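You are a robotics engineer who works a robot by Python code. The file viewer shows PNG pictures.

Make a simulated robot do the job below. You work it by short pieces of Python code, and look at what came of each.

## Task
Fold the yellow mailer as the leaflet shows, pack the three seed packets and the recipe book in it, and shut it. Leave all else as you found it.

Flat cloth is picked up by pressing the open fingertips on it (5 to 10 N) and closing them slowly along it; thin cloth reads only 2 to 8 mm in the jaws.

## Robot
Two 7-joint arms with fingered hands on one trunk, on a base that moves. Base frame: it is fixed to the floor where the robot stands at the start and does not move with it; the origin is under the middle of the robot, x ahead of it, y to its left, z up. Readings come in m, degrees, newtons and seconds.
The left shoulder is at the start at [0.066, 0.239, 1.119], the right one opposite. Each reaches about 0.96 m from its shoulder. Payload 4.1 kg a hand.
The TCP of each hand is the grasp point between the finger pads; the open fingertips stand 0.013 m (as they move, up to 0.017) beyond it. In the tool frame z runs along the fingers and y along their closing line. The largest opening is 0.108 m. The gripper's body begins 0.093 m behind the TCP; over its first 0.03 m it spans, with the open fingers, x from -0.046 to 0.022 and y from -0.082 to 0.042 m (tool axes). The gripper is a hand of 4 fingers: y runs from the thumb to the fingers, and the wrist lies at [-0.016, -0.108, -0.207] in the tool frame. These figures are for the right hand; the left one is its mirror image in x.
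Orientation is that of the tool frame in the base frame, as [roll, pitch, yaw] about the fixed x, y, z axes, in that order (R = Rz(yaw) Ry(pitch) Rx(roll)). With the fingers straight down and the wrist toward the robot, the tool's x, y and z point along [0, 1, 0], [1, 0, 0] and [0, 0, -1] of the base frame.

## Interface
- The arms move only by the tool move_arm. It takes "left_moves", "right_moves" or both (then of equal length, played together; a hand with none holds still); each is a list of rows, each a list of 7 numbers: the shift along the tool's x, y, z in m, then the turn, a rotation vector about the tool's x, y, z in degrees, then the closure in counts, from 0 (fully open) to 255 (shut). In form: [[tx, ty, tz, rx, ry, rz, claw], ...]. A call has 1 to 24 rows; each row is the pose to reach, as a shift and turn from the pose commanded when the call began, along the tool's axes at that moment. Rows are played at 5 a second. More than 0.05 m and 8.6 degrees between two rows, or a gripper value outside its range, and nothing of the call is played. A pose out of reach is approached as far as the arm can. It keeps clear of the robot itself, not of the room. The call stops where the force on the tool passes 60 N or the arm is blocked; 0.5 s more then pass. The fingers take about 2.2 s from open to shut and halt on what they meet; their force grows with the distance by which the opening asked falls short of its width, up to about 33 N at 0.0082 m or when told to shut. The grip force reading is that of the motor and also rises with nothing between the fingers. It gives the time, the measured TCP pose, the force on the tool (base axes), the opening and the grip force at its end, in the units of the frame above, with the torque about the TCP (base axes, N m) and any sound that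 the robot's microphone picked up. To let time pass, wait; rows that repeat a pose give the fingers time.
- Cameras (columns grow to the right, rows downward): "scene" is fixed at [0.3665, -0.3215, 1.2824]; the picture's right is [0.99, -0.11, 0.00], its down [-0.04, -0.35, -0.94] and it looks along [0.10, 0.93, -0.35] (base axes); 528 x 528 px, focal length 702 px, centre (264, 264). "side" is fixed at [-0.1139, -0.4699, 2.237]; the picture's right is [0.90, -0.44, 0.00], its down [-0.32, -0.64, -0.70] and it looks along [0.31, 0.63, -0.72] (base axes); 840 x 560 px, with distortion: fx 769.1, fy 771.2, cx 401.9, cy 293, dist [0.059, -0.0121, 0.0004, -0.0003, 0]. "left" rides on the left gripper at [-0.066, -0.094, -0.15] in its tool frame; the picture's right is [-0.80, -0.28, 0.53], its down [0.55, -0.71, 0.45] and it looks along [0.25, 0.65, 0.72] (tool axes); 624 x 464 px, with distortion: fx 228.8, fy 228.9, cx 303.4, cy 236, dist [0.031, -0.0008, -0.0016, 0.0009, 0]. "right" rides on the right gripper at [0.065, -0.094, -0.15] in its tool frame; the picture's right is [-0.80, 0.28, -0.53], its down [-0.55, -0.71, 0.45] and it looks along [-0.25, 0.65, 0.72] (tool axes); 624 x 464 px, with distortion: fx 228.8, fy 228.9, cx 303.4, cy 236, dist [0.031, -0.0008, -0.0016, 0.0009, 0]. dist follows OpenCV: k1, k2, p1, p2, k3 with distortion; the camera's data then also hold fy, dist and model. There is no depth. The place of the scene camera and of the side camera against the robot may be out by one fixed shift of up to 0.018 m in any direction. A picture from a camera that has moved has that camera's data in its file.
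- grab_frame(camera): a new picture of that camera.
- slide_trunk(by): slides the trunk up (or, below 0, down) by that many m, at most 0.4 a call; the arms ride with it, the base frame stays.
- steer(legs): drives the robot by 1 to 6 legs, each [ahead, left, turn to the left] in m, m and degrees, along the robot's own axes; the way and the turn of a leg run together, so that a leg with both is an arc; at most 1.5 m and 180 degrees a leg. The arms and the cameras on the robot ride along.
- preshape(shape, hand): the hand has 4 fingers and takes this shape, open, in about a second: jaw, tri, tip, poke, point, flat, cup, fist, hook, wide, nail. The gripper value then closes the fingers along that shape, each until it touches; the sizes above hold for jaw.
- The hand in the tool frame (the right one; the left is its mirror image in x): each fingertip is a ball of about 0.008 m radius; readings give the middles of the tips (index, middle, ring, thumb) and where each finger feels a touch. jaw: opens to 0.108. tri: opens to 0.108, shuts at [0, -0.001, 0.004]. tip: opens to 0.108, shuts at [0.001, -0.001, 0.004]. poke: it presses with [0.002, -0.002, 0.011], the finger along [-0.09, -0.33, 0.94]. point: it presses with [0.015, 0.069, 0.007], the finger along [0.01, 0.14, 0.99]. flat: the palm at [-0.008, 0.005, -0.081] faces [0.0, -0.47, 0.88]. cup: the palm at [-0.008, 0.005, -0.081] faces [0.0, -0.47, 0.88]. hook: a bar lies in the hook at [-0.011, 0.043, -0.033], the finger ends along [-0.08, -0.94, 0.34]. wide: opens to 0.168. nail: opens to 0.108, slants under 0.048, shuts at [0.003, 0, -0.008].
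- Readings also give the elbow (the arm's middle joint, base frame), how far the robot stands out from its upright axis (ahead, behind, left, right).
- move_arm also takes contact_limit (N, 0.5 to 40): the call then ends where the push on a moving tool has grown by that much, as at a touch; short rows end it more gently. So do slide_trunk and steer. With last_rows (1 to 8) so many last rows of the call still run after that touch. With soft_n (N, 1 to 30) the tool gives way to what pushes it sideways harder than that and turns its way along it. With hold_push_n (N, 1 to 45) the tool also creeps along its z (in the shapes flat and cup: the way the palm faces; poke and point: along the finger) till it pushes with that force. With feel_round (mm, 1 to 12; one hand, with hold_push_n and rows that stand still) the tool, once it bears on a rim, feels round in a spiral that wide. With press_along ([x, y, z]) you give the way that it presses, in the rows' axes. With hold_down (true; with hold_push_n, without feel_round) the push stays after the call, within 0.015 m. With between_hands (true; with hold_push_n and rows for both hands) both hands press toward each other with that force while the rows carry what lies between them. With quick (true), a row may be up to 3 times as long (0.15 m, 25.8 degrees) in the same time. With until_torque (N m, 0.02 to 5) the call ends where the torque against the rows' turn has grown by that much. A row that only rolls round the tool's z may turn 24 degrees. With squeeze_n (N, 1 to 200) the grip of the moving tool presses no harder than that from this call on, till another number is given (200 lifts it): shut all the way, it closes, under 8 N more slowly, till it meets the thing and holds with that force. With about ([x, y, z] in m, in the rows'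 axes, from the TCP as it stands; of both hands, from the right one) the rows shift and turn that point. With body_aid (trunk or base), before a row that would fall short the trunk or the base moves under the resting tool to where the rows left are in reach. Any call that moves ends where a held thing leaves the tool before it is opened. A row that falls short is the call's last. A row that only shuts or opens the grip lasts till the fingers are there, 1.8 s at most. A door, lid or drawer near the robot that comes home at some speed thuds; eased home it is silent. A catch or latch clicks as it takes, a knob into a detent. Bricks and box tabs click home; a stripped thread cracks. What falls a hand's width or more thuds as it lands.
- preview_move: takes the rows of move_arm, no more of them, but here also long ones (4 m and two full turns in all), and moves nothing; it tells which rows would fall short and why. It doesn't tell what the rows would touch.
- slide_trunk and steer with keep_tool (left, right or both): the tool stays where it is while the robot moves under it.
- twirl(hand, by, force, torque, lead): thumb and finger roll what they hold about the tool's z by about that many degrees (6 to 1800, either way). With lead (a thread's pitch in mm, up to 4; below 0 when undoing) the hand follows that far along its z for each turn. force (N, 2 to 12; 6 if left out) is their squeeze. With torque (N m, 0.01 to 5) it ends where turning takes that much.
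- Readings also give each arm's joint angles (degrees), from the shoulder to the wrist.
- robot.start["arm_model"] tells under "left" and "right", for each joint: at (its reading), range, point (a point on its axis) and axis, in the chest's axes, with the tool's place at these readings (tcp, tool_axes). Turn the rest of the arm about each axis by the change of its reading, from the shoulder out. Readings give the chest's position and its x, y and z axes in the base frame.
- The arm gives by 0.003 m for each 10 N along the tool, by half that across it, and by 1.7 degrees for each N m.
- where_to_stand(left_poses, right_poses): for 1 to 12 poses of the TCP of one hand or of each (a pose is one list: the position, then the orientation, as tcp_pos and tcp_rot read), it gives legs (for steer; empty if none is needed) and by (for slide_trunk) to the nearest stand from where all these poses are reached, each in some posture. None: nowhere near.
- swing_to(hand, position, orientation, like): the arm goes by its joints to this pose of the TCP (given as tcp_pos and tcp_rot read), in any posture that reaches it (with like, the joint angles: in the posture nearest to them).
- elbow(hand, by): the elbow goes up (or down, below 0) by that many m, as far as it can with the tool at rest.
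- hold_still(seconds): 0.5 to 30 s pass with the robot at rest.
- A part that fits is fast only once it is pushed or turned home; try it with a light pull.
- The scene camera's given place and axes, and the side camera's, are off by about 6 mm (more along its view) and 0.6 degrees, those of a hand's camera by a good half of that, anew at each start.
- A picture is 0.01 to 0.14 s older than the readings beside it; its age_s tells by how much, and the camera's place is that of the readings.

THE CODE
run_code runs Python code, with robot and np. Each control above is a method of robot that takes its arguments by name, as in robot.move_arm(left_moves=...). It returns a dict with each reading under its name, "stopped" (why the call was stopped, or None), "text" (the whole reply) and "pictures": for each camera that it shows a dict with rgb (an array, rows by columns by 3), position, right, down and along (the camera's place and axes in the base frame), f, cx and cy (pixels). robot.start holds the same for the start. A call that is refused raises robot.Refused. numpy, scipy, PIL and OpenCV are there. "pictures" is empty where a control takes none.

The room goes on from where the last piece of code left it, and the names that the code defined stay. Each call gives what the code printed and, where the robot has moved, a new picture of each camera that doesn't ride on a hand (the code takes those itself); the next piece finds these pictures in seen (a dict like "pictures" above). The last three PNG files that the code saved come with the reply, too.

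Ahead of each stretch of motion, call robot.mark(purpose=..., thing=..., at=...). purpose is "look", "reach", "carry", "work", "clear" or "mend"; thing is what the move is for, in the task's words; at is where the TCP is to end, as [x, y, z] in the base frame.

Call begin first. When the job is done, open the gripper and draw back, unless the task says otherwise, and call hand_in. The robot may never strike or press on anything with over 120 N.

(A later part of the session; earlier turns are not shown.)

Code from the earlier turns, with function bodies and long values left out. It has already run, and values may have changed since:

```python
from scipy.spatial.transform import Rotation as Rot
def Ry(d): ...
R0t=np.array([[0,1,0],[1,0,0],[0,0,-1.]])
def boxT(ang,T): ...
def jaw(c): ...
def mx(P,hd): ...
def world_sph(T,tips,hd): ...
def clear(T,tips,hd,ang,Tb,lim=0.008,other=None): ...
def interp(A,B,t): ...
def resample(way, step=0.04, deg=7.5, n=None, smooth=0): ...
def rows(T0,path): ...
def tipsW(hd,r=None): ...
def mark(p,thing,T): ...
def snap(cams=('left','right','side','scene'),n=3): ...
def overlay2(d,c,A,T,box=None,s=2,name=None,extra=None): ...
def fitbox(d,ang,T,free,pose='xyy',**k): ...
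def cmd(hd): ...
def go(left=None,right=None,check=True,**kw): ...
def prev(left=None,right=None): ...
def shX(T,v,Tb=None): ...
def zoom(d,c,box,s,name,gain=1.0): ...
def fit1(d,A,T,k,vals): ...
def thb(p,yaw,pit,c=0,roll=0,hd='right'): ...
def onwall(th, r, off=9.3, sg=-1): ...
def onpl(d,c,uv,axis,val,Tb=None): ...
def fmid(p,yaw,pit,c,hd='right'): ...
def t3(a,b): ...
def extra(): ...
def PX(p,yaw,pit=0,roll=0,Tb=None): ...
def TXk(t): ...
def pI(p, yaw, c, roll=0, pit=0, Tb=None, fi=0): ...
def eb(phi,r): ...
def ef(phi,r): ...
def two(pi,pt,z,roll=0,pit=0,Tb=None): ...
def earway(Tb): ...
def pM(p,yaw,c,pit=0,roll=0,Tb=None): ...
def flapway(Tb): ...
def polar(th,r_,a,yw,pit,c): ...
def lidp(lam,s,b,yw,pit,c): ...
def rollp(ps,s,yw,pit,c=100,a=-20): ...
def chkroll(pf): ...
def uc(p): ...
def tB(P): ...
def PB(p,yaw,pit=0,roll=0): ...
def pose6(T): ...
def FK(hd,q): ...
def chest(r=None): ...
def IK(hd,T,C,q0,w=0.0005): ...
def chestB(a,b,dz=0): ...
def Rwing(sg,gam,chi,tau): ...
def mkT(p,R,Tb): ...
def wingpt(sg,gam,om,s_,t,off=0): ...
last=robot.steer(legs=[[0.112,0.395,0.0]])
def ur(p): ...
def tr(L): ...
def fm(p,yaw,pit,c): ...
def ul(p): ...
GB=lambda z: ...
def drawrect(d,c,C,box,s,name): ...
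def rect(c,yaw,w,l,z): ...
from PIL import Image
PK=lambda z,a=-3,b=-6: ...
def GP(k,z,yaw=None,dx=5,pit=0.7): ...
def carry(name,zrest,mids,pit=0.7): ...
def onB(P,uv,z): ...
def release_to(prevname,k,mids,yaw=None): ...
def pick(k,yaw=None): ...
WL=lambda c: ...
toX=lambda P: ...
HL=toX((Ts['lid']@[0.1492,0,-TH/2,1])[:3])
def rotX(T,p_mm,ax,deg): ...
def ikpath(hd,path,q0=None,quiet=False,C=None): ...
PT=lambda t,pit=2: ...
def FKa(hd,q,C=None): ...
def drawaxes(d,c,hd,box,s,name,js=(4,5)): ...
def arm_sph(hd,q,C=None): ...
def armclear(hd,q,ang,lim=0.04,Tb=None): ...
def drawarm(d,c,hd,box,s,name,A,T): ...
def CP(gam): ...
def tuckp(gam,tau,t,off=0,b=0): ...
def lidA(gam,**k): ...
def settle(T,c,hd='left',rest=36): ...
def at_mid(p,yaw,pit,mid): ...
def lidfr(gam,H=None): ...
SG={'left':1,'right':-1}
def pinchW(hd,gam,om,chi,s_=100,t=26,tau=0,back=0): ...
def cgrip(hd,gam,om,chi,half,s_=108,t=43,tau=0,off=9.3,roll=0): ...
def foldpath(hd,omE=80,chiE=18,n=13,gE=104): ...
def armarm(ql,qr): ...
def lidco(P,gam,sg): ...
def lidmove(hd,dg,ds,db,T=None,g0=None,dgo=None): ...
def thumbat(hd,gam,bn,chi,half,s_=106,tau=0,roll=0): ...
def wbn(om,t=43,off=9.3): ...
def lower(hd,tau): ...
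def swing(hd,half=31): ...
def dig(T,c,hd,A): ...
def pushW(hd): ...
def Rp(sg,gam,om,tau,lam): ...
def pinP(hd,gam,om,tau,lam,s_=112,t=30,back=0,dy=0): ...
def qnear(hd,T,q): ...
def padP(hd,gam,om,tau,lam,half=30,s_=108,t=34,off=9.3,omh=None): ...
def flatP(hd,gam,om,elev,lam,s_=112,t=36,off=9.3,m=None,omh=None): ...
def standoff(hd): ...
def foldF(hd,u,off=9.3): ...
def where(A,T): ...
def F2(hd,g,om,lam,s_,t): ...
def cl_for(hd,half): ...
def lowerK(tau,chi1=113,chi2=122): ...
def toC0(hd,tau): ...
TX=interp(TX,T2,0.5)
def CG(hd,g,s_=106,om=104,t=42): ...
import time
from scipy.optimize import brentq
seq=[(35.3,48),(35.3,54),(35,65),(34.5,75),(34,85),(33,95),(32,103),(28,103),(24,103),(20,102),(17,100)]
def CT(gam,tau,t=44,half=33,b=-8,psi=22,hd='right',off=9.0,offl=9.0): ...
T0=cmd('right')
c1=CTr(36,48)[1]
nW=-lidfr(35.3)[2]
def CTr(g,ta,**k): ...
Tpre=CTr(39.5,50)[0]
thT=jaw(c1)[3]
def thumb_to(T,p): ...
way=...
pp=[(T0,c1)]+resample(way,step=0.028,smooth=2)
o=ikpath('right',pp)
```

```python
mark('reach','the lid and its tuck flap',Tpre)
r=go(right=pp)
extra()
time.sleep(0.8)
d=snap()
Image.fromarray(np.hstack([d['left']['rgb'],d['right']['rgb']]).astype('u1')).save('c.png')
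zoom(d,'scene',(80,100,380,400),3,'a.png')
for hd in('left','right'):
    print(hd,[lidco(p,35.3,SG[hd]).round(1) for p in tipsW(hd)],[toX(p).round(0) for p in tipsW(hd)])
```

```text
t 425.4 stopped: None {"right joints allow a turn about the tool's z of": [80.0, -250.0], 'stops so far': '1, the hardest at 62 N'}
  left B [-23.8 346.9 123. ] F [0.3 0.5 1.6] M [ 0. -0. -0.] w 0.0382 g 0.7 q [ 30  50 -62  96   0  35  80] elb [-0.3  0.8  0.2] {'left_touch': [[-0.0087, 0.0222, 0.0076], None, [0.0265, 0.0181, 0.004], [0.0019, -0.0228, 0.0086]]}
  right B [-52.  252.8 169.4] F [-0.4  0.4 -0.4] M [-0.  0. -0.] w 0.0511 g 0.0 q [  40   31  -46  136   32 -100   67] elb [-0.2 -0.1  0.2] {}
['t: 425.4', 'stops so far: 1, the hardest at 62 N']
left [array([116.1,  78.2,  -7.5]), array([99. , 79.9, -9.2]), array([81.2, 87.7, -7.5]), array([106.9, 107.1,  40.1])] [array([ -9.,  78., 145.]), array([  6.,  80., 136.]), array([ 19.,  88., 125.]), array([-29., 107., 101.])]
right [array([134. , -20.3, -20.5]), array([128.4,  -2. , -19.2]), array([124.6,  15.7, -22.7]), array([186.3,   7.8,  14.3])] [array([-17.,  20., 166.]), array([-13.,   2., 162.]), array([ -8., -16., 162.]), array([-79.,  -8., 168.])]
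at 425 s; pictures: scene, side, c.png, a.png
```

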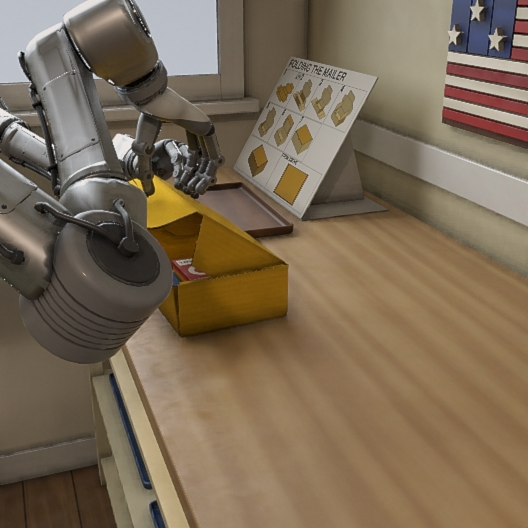

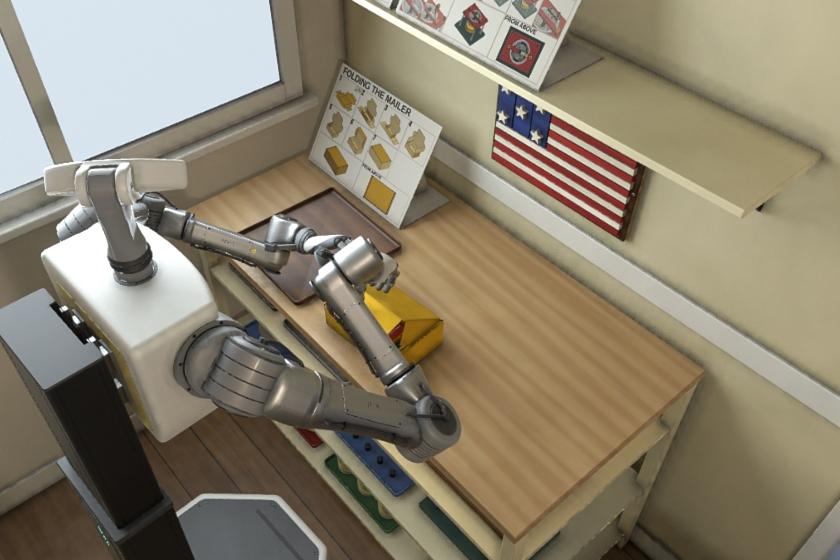

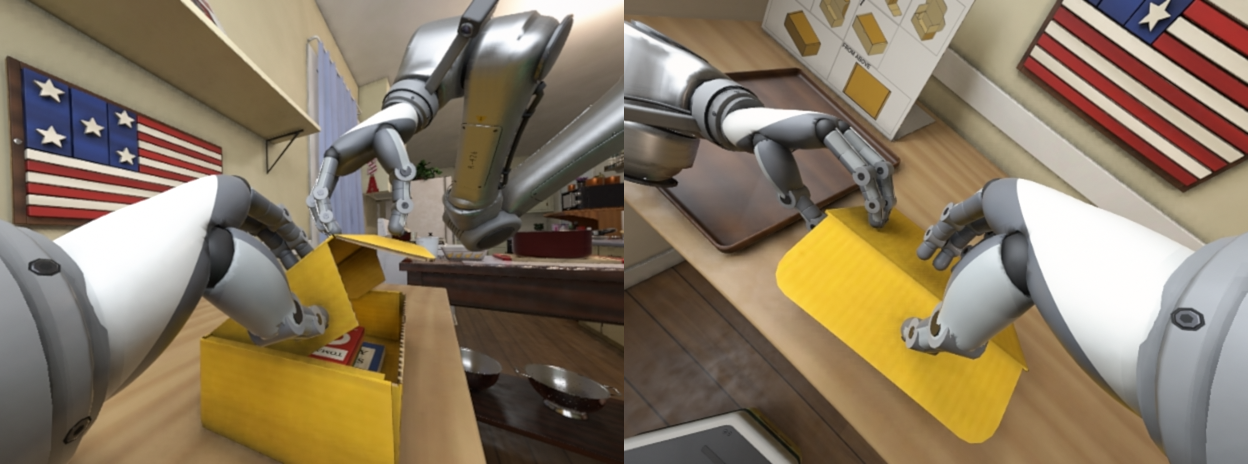

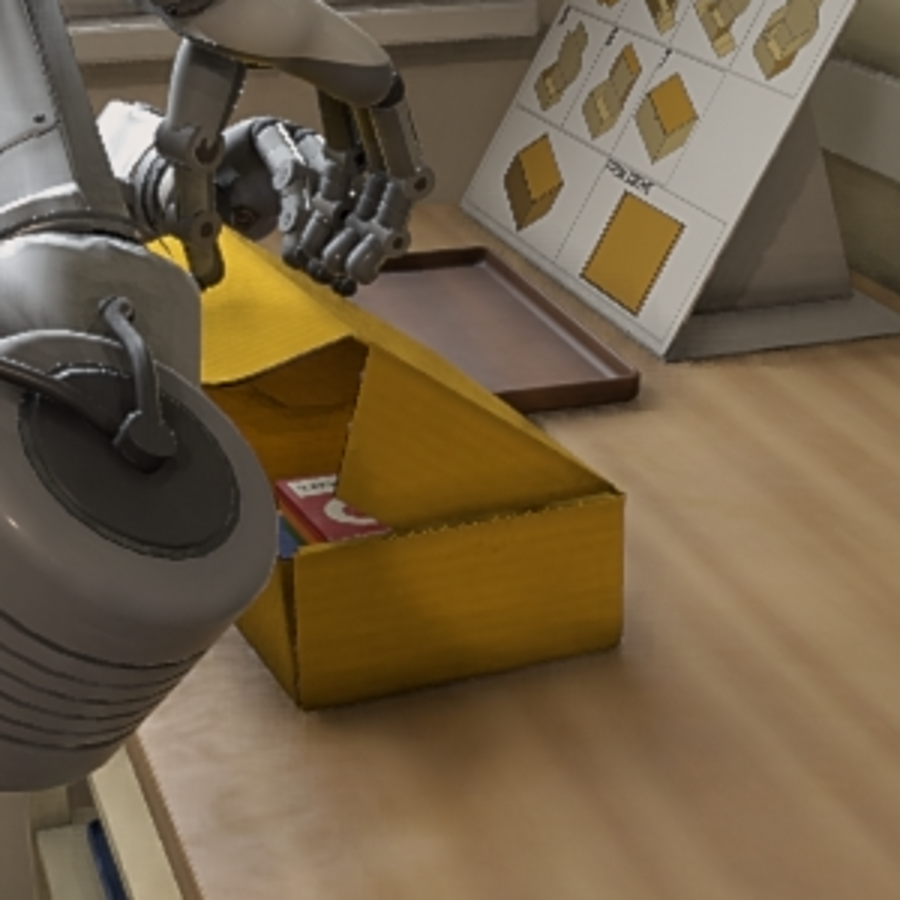

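```python
A4=lidA(35.5,wL=104,wR=90,tuck=53)
A4,T4=fitbox(d,A4,TX,['lid','tuck','wL','wR','back','front'])
D=np.linalg.inv(TX)@T4;print(D[:3,3]*1000,Rot.from_matrix(D[:3,:3]).as_rotvec(degrees=True),'gam',180-A4['back']-A4['lid'])
Ts=boxT(A4,T4);print('hinge',toX((Ts['lid']@np.r_[0.1492,0,-0.001,1])[:3]),'crease',toX((Ts['lid']@np.r_[0.2988,0,-0.001,1])[:3]),CP(35.3),'front top',toX((Ts['front']@np.r_[-0.1492,0,0,1])[:3]), 'back out z50',toX((Ts['back']@np.r_[0.1263,0,-0.002,1])[:3]))
L0=cmd('left');A=lidA(35.3,wL=90,wR=90,tuck=53)
for yaw,pit,roll in ((-90,20,0),(-97,22,0),(-97,22,8),(-97,22,-8)):
    Tb_=PX((104,40,45),yaw,pit,roll)
    N,P_,r_=world_sph(Tb_,jaw(136),'left');Q=np.array([toX(p) for p in P_])
    print(yaw,pit,roll,{n:(round((Q[N==n][:,0]-r_[N==n]*1000).min()),Q[N==n][(Q[N==n][:,0]-r_[N==n]*1000).argmin()].round(0).tolist()) for n in ('idxT','idx2','idx1','th3','th2')},clear(Tb_,jaw(136),'left',A,TX,0.02))
```

```text
box [ -7.  250.8   0. ] rpy [0.  0.  1.7] {'lid': (54.9, 0), 'tuck': (52.1, 102), 'wL': (104.1, 28), 'wR': (88.8, 36), 'back': (88.3, 0), 'front': (85.3, 37)} res 0.36
[-1.4 -0.1  0. ] [0.  0.  0.4] gam 36.73128164124506
hinge [77.1  0.5 71.8] crease [-42.8  -0.4 161.3] [-41.1   0.  158.1] front top [-82.7  -0.6  71.7] back out z50 [77.4  0.5 48.9]
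-90 20 0 {'idxT': (86, [95.0, 5.0, 71.0]), 'idx2': (83, [94.0, 9.0, 99.0]), 'idx1': (83, [93.0, 40.0, 133.0]), 'th3': (97, [107.0, 85.0, 47.0]), 'th2': (97, [107.0, 85.0, 47.0])} {'back': 'idx2:4', 'lid': 'idx2:4'}
-97 22 0 {'idxT': (82, [91.0, 7.0, 72.0]), 'idx2': (80, [90.0, 12.0, 100.0]), 'idx1': (80, [90.0, 12.0, 100.0]), 'th3': (102, [110.0, 69.0, 30.0]), 'th2': (103, [112.0, 84.0, 45.0])} {'back': 'idx2:-0', 'lid': 'idx2:-0'}
-97 22 8 {'idxT': (80, [89.0, 7.0, 70.0]), 'idx2': (74, [85.0, 12.0, 98.0]), 'idx1': (72, [82.0, 45.0, 131.0]), 'th3': (100, [110.0, 85.0, 46.0]), 'th2': (98, [109.0, 93.0, 76.0])} {'back': 'idx2:-2', 'lid': 'idx2:-2'}
-97 22 -8 {'idxT': (83, [91.0, 10.0, 55.0]), 'idx2': (83, [92.0, 7.0, 73.0]), 'idx1': (86, [96.0, 12.0, 101.0]), 'th3': (102, [110.0, 69.0, 30.0]), 'th2': (105, [115.0, 84.0, 45.0])} {'back': 'idx2:1', 'lid': 'idx2:1'}
at 425 s; pictures: scene, side
```

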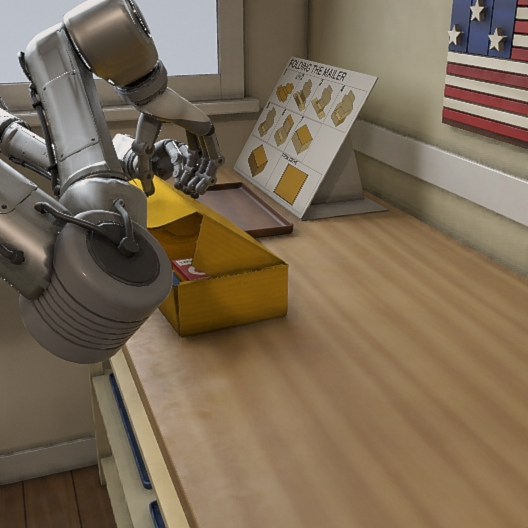

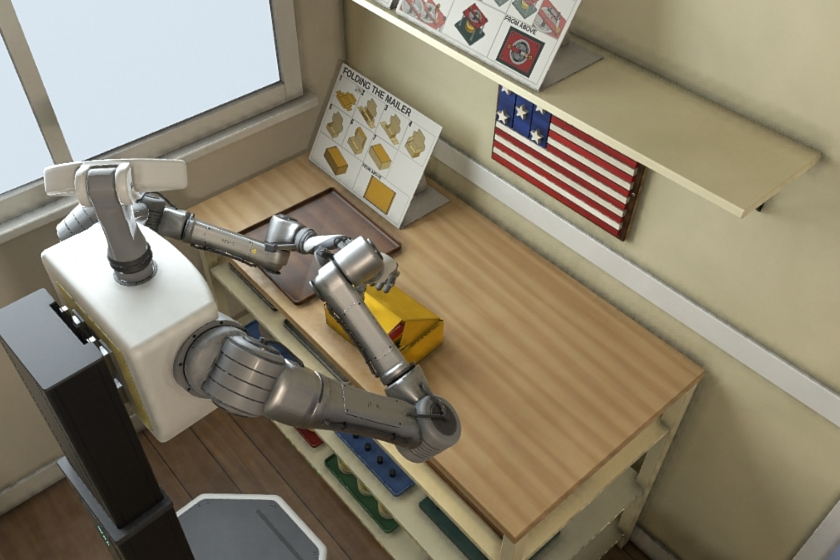

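```python
Tbs=PX((100,32,44),-90,22,-5)
N,P_,r_=world_sph(Tbs,jaw(136),'left');Q=np.array([toX(p) for p in P_]);k=Q[:,2]<75;i=(Q[k][:,0]-r_[k]*1000).argmin();print(N[k][i],Q[k][i],Q[k][i][0]-r_[k][i]*1000)
thL=mx(jaw(136)[3],'left')
def thumbL(T,p):
    T=T.copy();T[:3,3]=(TX@np.r_[np.array(p)/1000.,1])[:3]-T[:3,:3]@thL;return T
print(toX(Tbs[:3,:3]@thL+Tbs[:3,3]))
way=[(L0,136),(thumbL(L0,(-24,126,106)),136),(thumbL(interp(L0,Tbs,0.3),(35,142,112)),136),(thumbL(interp(L0,Tbs,0.8),(118,112,75)),136),(shX(Tbs,(0.016,0.006,0.006)),136),(shX(Tbs,(0.003,0,0)),136)]
pl=[(L0,136)]+resample(way,step=0.028,smooth=2)
o=ikpath('left',pl);Rt=CTr(35.3,52)
for (T,c),x in zip(pl,o):
    A=lidA(36.5,wL=90,wR=90,tuck=53)
    print(clear(T,jaw(c),'left',A,TX,0.02,other=(Rt[0],jaw(136),'right')),armclear('left',x[0],A),armarm(x[0],np.array(last['right_joint angles'])))
print(robot.preview_move(left_moves=rows(L0,pl))['text'])
```

```text
idxT [90.7  0.5 53.3] 82.68562474618369
[102.5  61.8  29. ]
   [-16.  94. 123.] q [ 30  50 -62  95   0  36  81] err 0.0 0.0 elb [-275.  541.  211.] wr [-25. 328. 132.]
   [ -1. 112. 132.] q [ 33  52 -63  93   0  38  82] err 0.0 0.0 elb [-264.  548.  230.] wr [ -6. 346. 148.]
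   [ 25. 118. 135.] q [ 40  53 -66  88  -3  42  84] err 0.0 0.0 elb [-235.  543.  255.] wr [ 29. 350. 170.]
   [ 49. 116. 131.] q [ 46  51 -71  82  -6  45  85] err 0.0 0.0 elb [-205.  527.  274.] wr [ 63. 343. 187.]
   [ 72. 108. 121.] q [ 52  49 -75  75  -9  48  85] err 0.0 0.0 elb [-178.  506.  289.] wr [ 93. 328. 199.]
   [ 92.  98. 109.] q [ 56  45 -78  68 -12  50  85] err 0.0 0.0 elb [-155.  480.  299.] wr [120. 308. 208.]
   [109.  84.  94.] q [ 60  42 -82  62 -15  52  84] err 0.0 0.0 elb [-135.  451.  307.] wr [140. 284. 212.]
   [118.  66.  77.] q [ 63  38 -85  58 -17  52  83] err 0.0 0.0 elb [-122.  425.  309.] wr [151. 256. 210.]
   [116.  47.  59.] q [ 64  35 -87  56 -19  50  82] err 0.0 0.0 elb [-115.  406.  307.] wr [150. 229. 203.]
   [103.  32.  44.] q [ 64  34 -88  58 -21  47  83] err 0.0 0.0 elb [-115.  401.  302.] wr [137. 209. 193.]
{'lid': 'idxT:1', 'eFL': 'th3:17', 'outL': 'th3:16', 'spL': 'th3:16', 'inL': 'th3:16', 'wL': 'th3:-9'} {'table': 37} 389
{'lid': 'idxT:17', 'wL': 'th3:10'} {'table': 52} 402
{'wL': 'th3:19'} {} 408
{'lid': 'th3:19', 'wL': 'th3:19'} {} 408
{'lid': 'th3:17', 'outL': 'th3:20', 'spL': 'th3:20', 'wL': 'th3:17'} {} 402
{'back': 'th3:10', 'lid': 'th3:14', 'eBL': 'th3:12', 'outL': 'th3:10', 'spL': 'th3:12', 'inL': 'th3:16', 'wL': 'th3:14'} {} 393
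{'back': 'th3:17', 'lid': 'th3:18', 'eBL': 'th3:18'} {} 380
{} {} 365
{'back': 'idxT:17', 'lid': 'idxT:17'} {} 347
{'back': 'idx2:4', 'lid': 'idx2:4'} {} 329
every row is in reach
left fingertips at the last pose, as now bent (base frame): [[0.476, 0.658, 0.893], [0.492, 0.664, 0.893], [0.508, 0.674, 0.892], [0.469, 0.711, 0.873]]
at 425 s; pictures: scene, side
```

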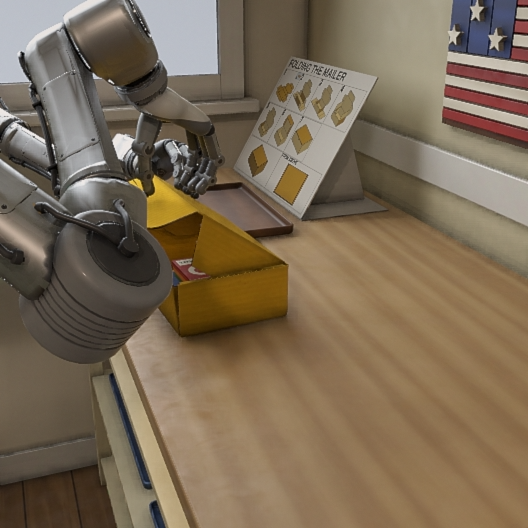

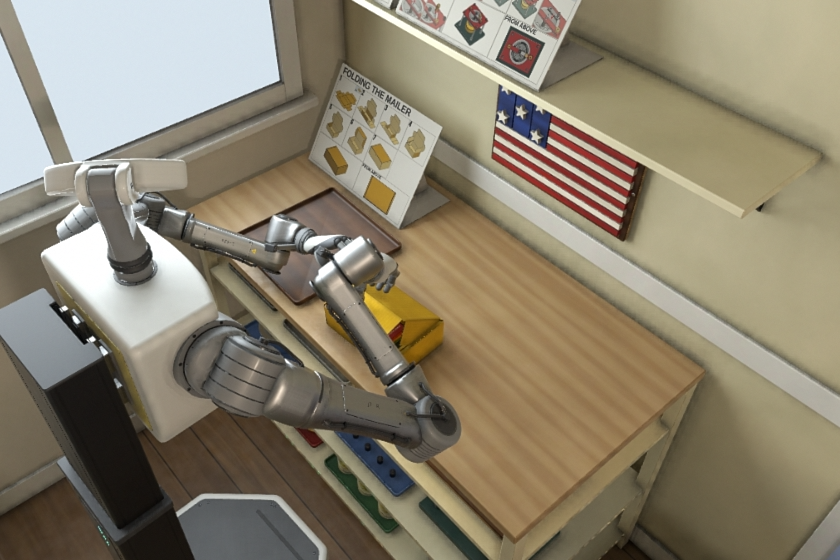

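```python
mark('reach','the lid and its tuck flap',CTr(35.2,51)[0])
r=go(right=[CTr(37.3,50.5),CTr(35.2,51)],contact_limit=3)
extra()
print([lidco(p,35.3,1).round(1) for p in tipsW('right')],[toX(p).round(0) for p in tipsW('right')])
```

```text
t 426.3 stopped: None {"right joints allow a turn about the tool's z of": [20.0, -260.0], 'stops so far': '1, the hardest at 62 N'}
  left B [-24.  346.9 122.8] F [-0.6  0.6  0.7] M [ 0.  0. -0.] w 0.0376 g 1.0 q [ 30  50 -62  96   0  35  80] elb [-0.3  0.8  0.2] {'left_touch': [[-0.0097, 0.0217, 0.0076], None, [0.0272, 0.0172, 0.0041], [0.0021, -0.0224, 0.0091]]}
  right B [-59.5 252.1 158.9] F [-0.1  0.   2.6] M [-0.1  0.1  0. ] w 0.0511 g 0.1 q [ 37  32 -50 138  23 -98  67] elb [-0.2 -0.1  0.2] {'right_touch': [None, None, None, [-0.0087, -0.0368, 0.0126]]}
['t: 426.3', 'stops so far: 1, the hardest at 62 N']
[array([135.1,  19.4,  -9.9]), array([129.6,   1.1,  -9. ]), array([126.3, -16.7, -12.6]), array([183.3,  -7.8,  29. ])] [array([-24.,  19., 158.]), array([-20.,   1., 154.]), array([-15., -17., 155.]), array([-85.,  -8., 154.])]
at 426 s; pictures: scene, side
```

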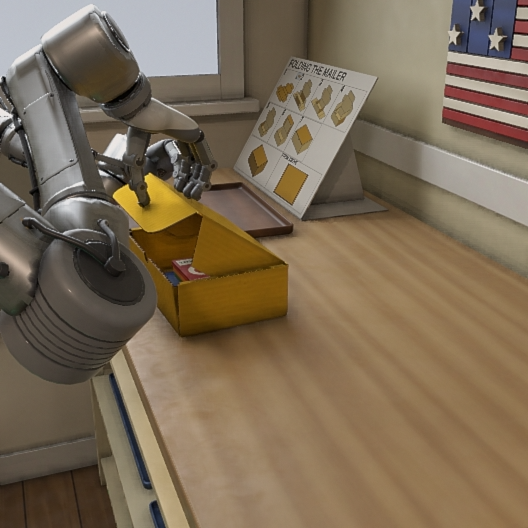

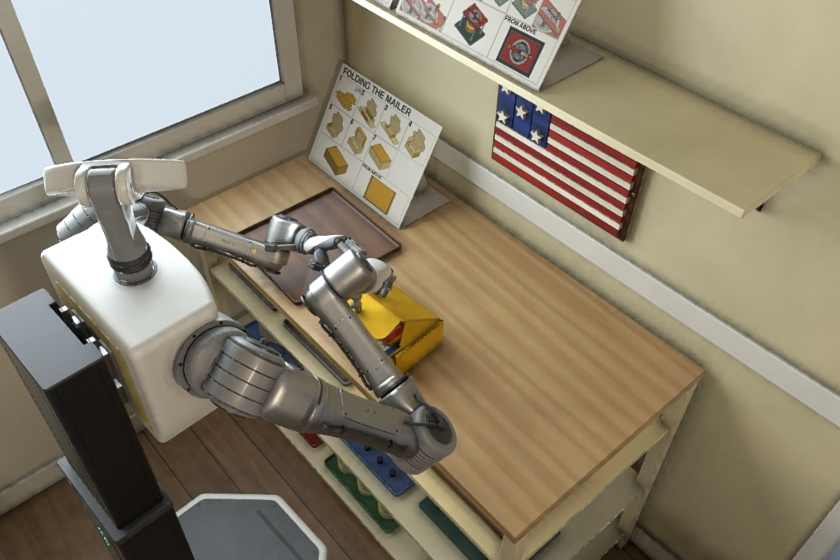

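```python
d=snap()
A5,T5=fitbox(d,lidA(35,wL=104,wR=90,tuck=55),TX,['lid','tuck','wL','wR','back','front'])
def rep(A,T):
    D=np.linalg.inv(TX)@T;Ts=boxT(A,T);f=lambda n,x:toX((Ts[n]@np.r_[x,0,-0.001,1])[:3]).round(1)
    print('shift',(D[:3,3]*1000).round(1),Rot.from_matrix(D[:3,:3]).as_rotvec(degrees=True).round(1),'gam %.1f tau %.1f'%(180-A['back']-A['lid'],A['tuck']),'hinge',f('lid',.1492),'crease',f('lid',.2988),'tip',f('tuck',.3671),'front top',f('front',-.1492))
rep(A5,T5);rep(A4,T4)
overlay2(d,'left',A5,T5,(180,160,460,424),4,'a.png');overlay2(d,'scene',A5,T5,(100,140,320,360),4,'b.png')
print(last['right_fingertips'])
```

```text
box [ -6.8 251.2   0. ] rpy [0.  0.  1.6] {'lid': (56.5, 0), 'tuck': (55.5, 109), 'wL': (100.0, 29), 'wR': (92.4, 35), 'back': (86.8, 0), 'front': (85.3, 50)} res 0.52
shift [-1.2  0.4  0. ] [0.  0.  0.4] gam 36.7 tau 55.5 hinge [79.2  0.9 71.7] crease [-40.7   0.1 161.2] tip [-105.4   -0.3  139.2] front top [-83.5  -0.2  71.6]
shift [-1.4 -0.1  0. ] [0.  0.  0.4] gam 36.7 tau 52.1 hinge [77.1  0.5 71.8] crease [-42.8  -0.4 161.3] tip [-108.7   -0.8  143.1] front top [-83.7  -0.6  71.6]
[[0.009, 0.0333, 0.0038], [-0.0101, 0.0328, 0.0045], [-0.0281, 0.0334, 0.0004], [-0.0032, -0.0332, 0.0033]]
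at 426 s; pictures: a.png, b.png
```

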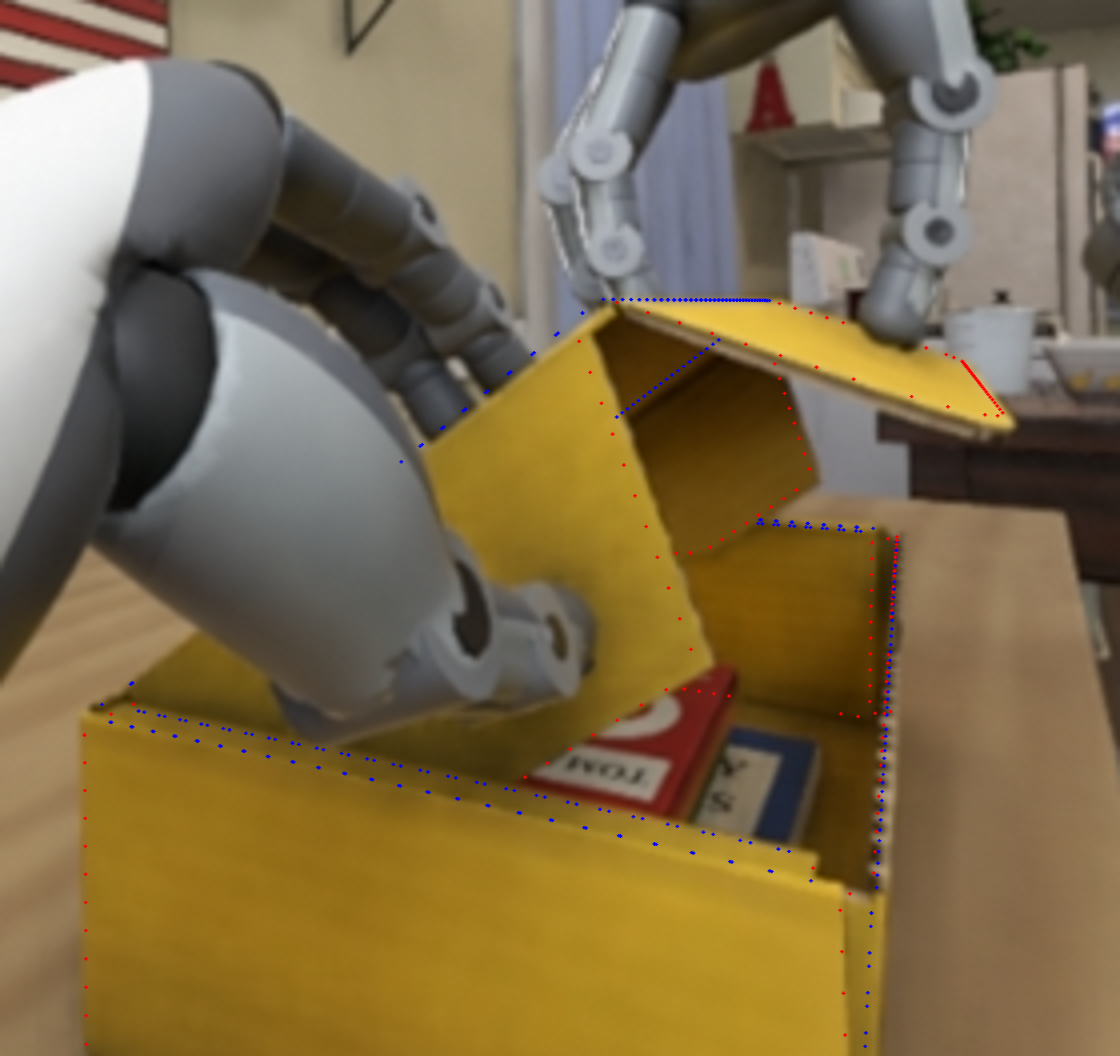

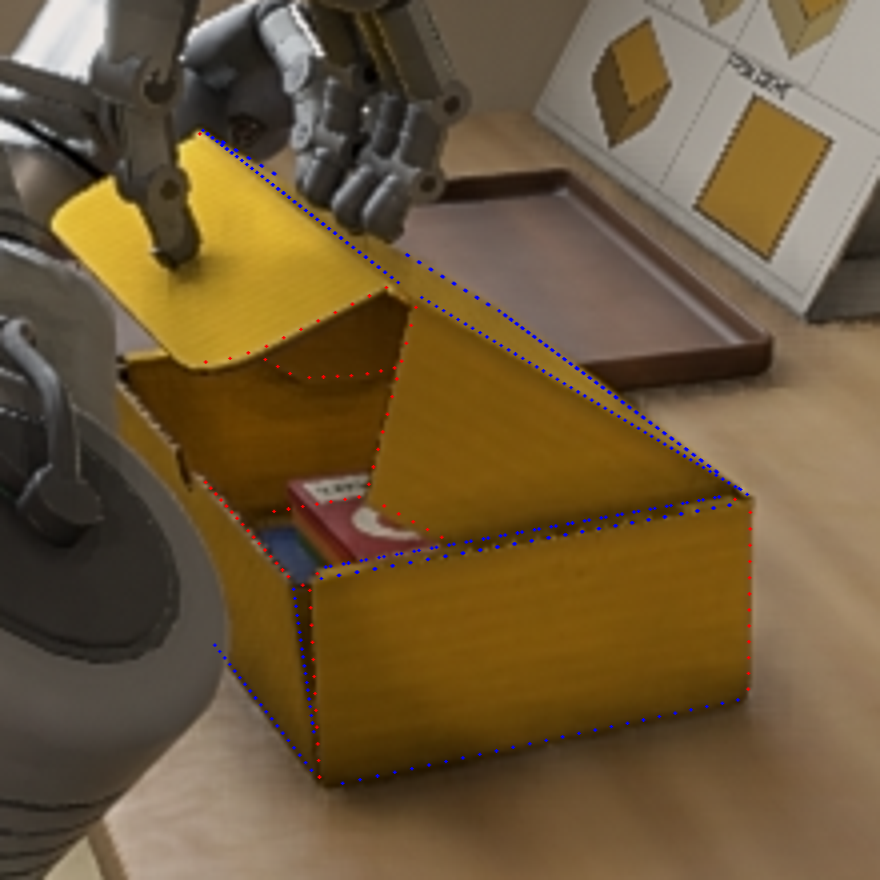

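```python
L0=cmd('left')
way=[(L0,136),(thumbL(L0,(-24,126,106)),136),(thumbL(interp(L0,Tbs,0.3),(35,145,115)),136),(thumbL(interp(L0,Tbs,0.8),(126,116,86)),136),(shX(Tbs,(0.016,0.006,0.006)),136),(shX(Tbs,(0.0,0,0)),136)]
pl=[(L0,136)]+resample(way,step=0.028,smooth=2)
pl=pl[:-1]+[(interp(pl[-2][0],pl[-1][0],0.65),136),pl[-1]]
print([min([int(v.split(':')[1]) for v in clear(T,jaw(c),'left',lidA(36.5,wL=90,wR=90,tuck=55),TX,0.03).values()]+[30]) for T,c in pl])
mark('reach','the back wall of the mailer, to steady it',Tbs)
r=go(left=pl)
extra()
time.sleep(0.8)
d=snap()
A5,T5=fitbox(d,lidA(36,wL=90,wR=90,tuck=55),TX,['lid','tuck','wL','wR','back','front']);rep(A5,T5)
Image.fromarray(np.hstack([d['left']['rgb'],d['right']['rgb']]).astype('u1')).save('c.png')
overlay2(d,'scene',A5,T5,(100,140,340,360),4,'b.png')
```

```text
[-9, 11, 21, 23, 23, 20, 28, 29, 18, 7, 1]
t 429.7 stopped: None {"left joints allow a turn about the tool's z of": [50.0, -140.0], 'stops so far': '1, the hardest at 62 N'}
  left B [ 94.  283.8  44.3] F [ 0.1 -0.8 -0.2] M [-0. -0.  0.] w 0.0508 g 0.1 q [ 64  35 -88  60 -21  46  83] elb [-0.1  0.7  0.3] {}
  right B [-59.3 251.5 158.9] F [-0.1  0.3  0.9] M [-0.  0. -0.] w 0.0513 g 0.1 q [ 37  32 -50 139  24 -98  67] elb [-0.2 -0.1  0.2] {'right_touch': [None, None, None, [-0.0104, -0.036, 0.012]]}
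['t: 429.7', 'stops so far: 1, the hardest at 62 N']
box [ -6.1 251.3   0. ] rpy [0.  0.  1.4] {'lid': (56.2, 0), 'tuck': (56.8, 62), 'wL': (91.0, 11), 'wR': (91.1, 17), 'back': (87.4, 0), 'front': (85.5, 15)} res 0.19
shift [-0.5  0.5  0. ] [0.  0.  0.1] gam 36.4 tau 56.8 hinge [79.1  0.7 71.8] crease [-41.3   0.4 160.5] tip [-105.3    0.2  136.7] front top [-82.5   0.3  71.6]
at 430 s; pictures: scene, side, c.png, b.png
```

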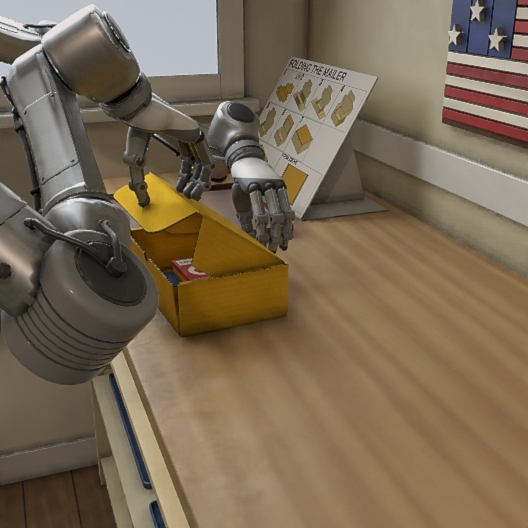

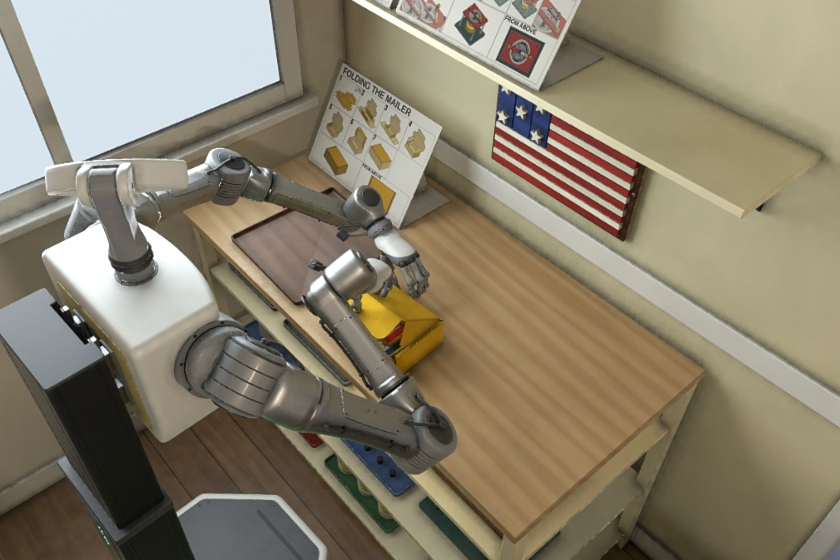

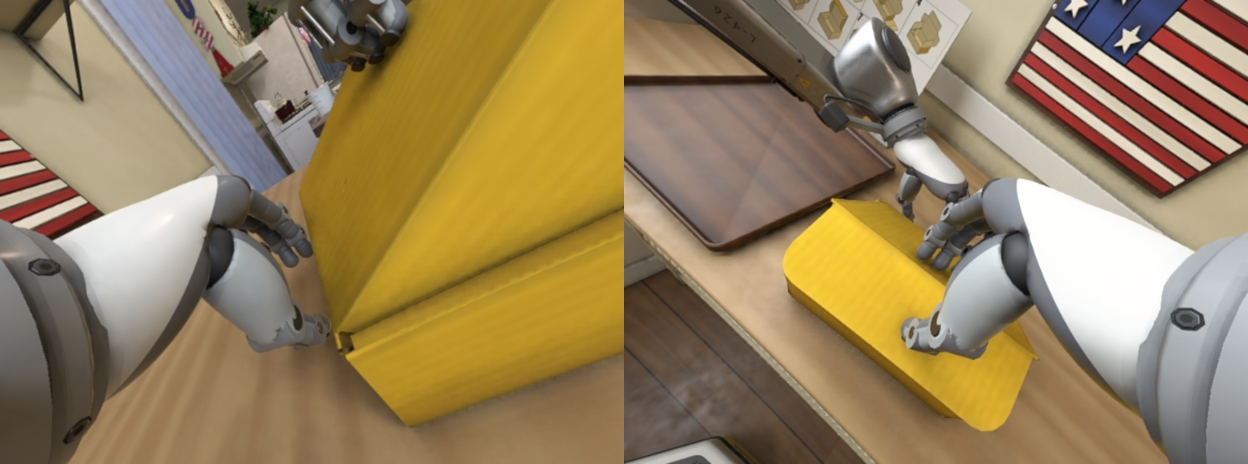

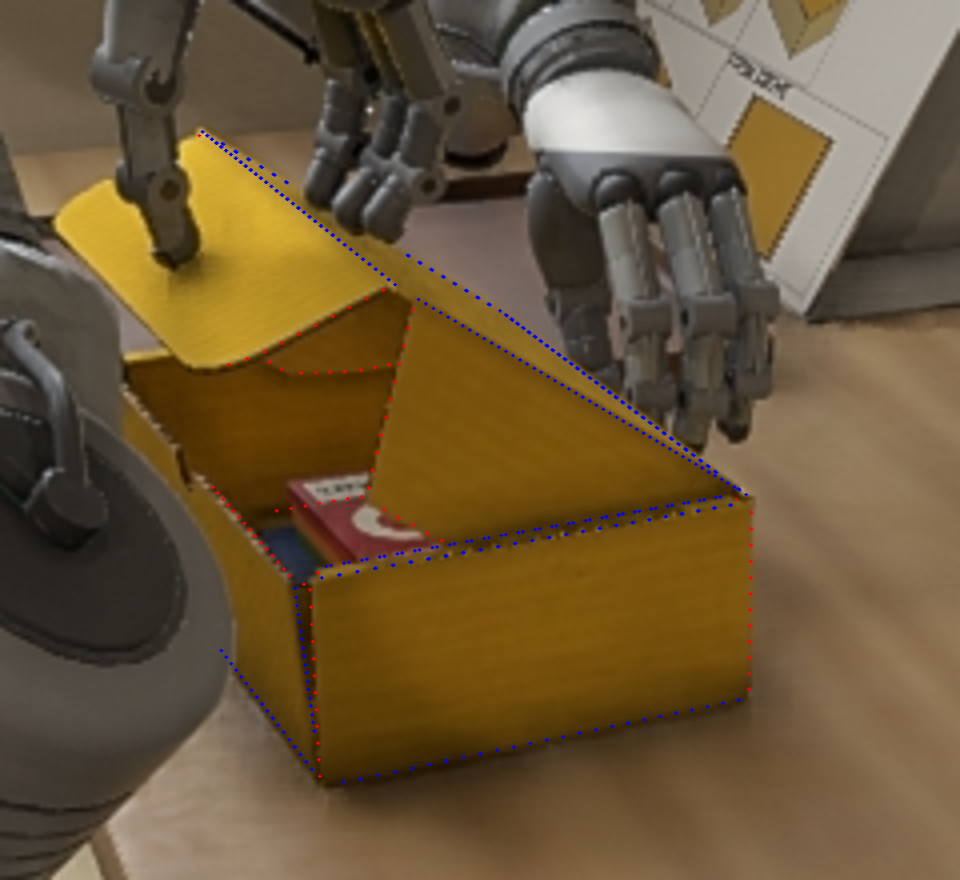

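```python
path=[CTr(g,ta) for g,ta in ((35.2,57),(35.1,63),(35,69),(34.8,75),(34.6,81),(34.4,87))]
mark('work','fold the tuck flap down',path[-1][0])
r=go(right=path,contact_limit=9)
extra()
time.sleep(0.8)
d=snap()
A6=fit1(d,lidA(35,wL=90,wR=90,tuck=88),TX,'lid',np.arange(52,68,.5));A6=fit1(d,A6,TX,'tuck',np.arange(70,105,1.))
A6,T6=fitbox(d,A6,TX,['lid','tuck','wL','wR','back','front']);rep(A6,T6)
Image.fromarray(np.hstack([d['left']['rgb'],d['right']['rgb']]).astype('u1')).save('c.png')
overlay2(d,'scene',A6,T6,(100,140,340,360),4,'b.png')
print([toX(p).round(0) for p in tipsW('right')])
```

```text
t 431.4 stopped: None {"right joints allow a turn about the tool's z of": [50.0, -90.0], 'stops so far': '1, the hardest at 62 N'}
  left B [ 94.2 284.3  44.4] F [-0.   0.3 -0.1] M [0.1 0.  0. ] w 0.0508 g 0.0 q [ 64  35 -88  60 -22  46  83] elb [-0.1  0.7  0.3] {}
  right B [-53.4 249.6 142.7] F [-0.5  0.1  1.2] M [-0.   0.1 -0. ] w 0.0515 g 0.1 q [ 26  33 -58 138  -7 -83  66] elb [-0.3 -0.1  0.1] {'right_touch': [None, None, None, [-0.0075, -0.0352, 0.011]]}
['t: 431.4', 'stops so far: 1, the hardest at 62 N']
box [ -0.8 252.1   0. ] rpy [0.  0.  1.1] {'lid': (57.3, 0), 'tuck': (84.0, 108), 'wL': (91.7, 6), 'wR': (87.9, 31), 'back': (88.7, 0), 'front': (85.2, 73)} res 0.35
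shift [4.8 1.1 0. ] [ 0.   0.  -0.2] gam 34.0 tau 84.0 hinge [82.8  0.8 71.8] crease [-41.3   1.3 155.4] tip [-85.1   1.4 103.1] front top [-77.7   1.4  71.6]
[array([-18.,  15., 152.]), array([-14.,  -3., 148.]), array([-10., -21., 149.]), array([-78.,  -8., 128.])]
at 432 s; pictures: scene, side, c.png, b.png
```

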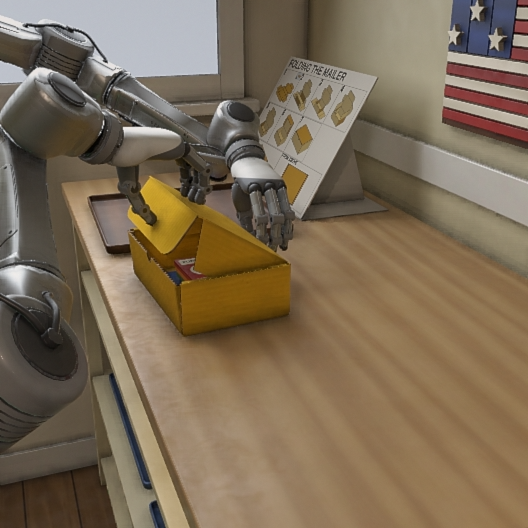

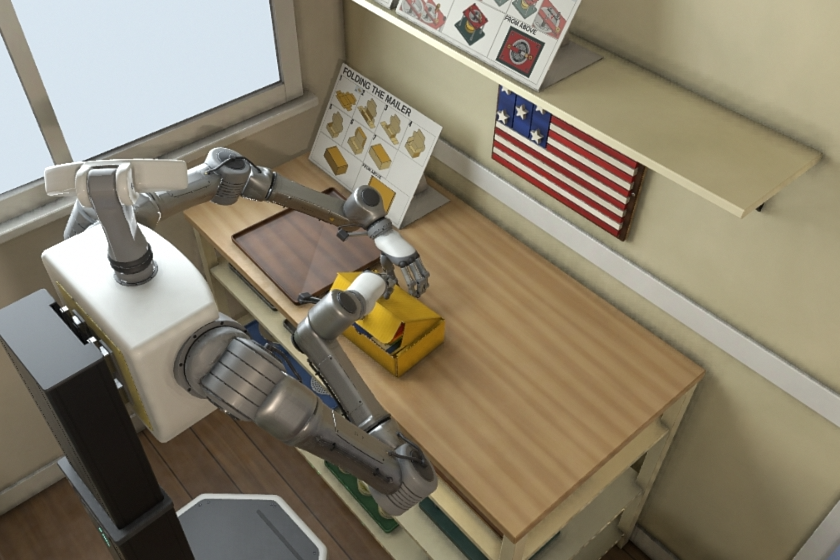

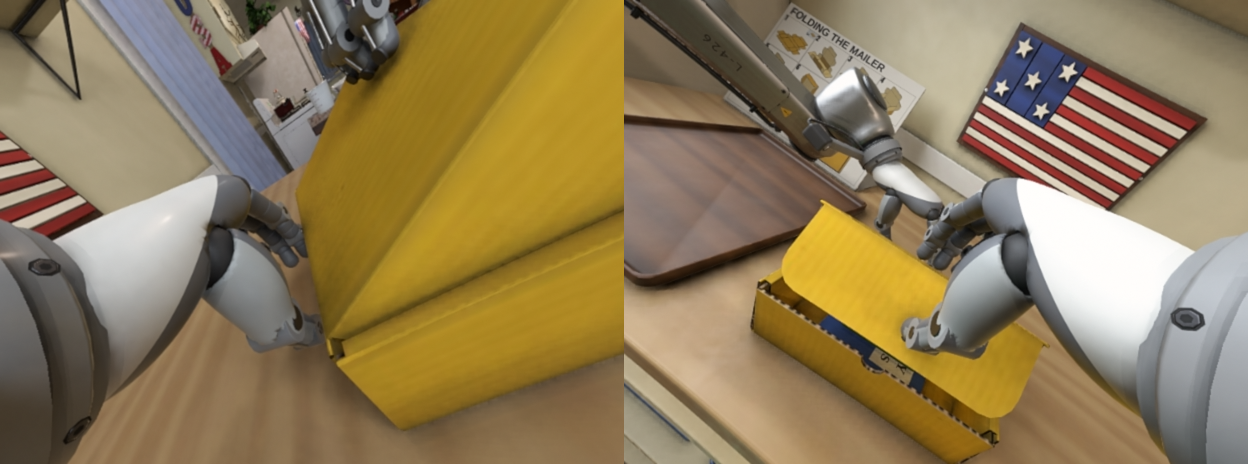

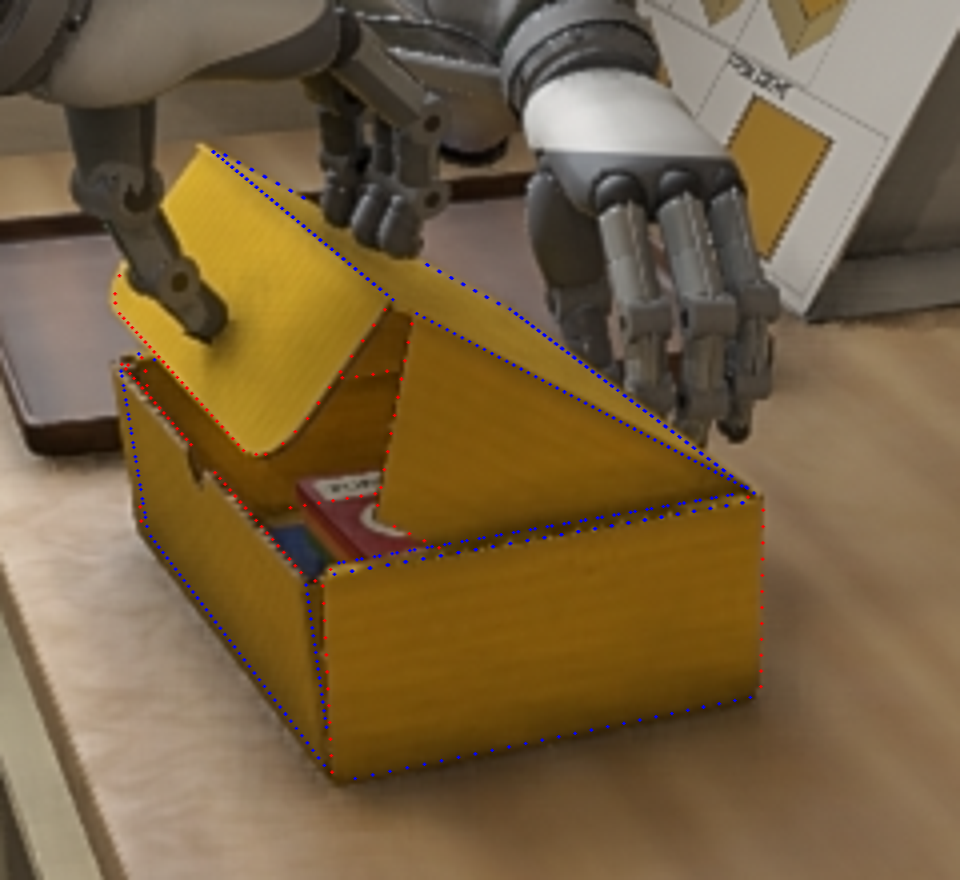

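```python
def CTs(g,ta,da=0.004,**k):
    T,c=CTr(g,ta,**k);return shX(T,(da,0.001,0)),c
path=[CTs(34.2,90,0.002),CTs(33.8,94),CTs(33,98),CTs(31.5,100),CTs(30,101)]
print([clear(T,jaw(c),'right',lidA(30,wL=90,wR=90,tuck=101),TX,0.0,other=(cmd('left'),jaw(136),'left')).get('other') for T,c in path])
mark('work','fold the tuck flap in behind the front wall',path[-1][0])
r=go(right=path,contact_limit=9)
extra()
time.sleep(0.8)
d=snap()
A7=fit1(d,lidA(30,wL=90,wR=90,tuck=100),T6,'lid',np.arange(56,70,.5));A7=fit1(d,A7,T6,'tuck',np.arange(85,110,1.))
A7,T7=fitbox(d,A7,T6,['lid','tuck','wL','wR','back','front']);rep(A7,T7)
Image.fromarray(np.hstack([d['left']['rgb'],d['right']['rgb']]).astype('u1')).save('c.png')
overlay2(d,'scene',A7,T7,(100,140,340,360),4,'b.png')
print([toX(p).round(0) for p in tipsW('right')])
```

```text
[None, None, None, None, None]
t 433.0 stopped: None {"right joints allow a turn about the tool's z of": [70.0, -230.0], 'stops so far': '1, the hardest at 62 N'}
  left B [ 93.8 284.   44.8] F [ 1.7  0.9 -0.3] M [0.  0.1 0.1] w 0.0512 g 0.0 q [ 64  35 -88  60 -22  46  83] elb [-0.1  0.7  0.3] {'left_touch': [[-0.0168, 0.041, -0.0111], None, None, None]}
  right B [-45.2 249.3 125.9] F [-4.1 -1.3  3.1] M [-0.1  0.1 -0. ] w 0.0513 g 0.1 q [ 22  33 -60 134 -17 -74  67] elb [-0.3 -0.1  0.1] {'right_touch': [None, None, None, [-0.0051, -0.0287, 0.0066]]}
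['t: 433.0', 'stops so far: 1, the hardest at 62 N']
box [  0.2 252.8   0. ] rpy [0.  0.  1.2] {'lid': (62.3, 0), 'tuck': (99.7, 118), 'wL': (93.9, 4), 'wR': (88.7, 25), 'back': (88.2, 0), 'front': (85.4, 79)} res 0.33
shift [5.8 1.8 0. ] [ 0.   0.  -0.1] gam 29.5 tau 99.7 hinge [84.5  1.7 71.8] crease [-45.7   1.9 145.5] tip [-68.9   1.9  81.3] front top [-76.3   2.   71.6]
[array([-11.,  14., 139.]), array([ -6.,  -4., 135.]), array([ -3., -22., 136.]), array([-68.,  -8., 108.])]
at 433 s; pictures: scene, side, c.png, b.png
```

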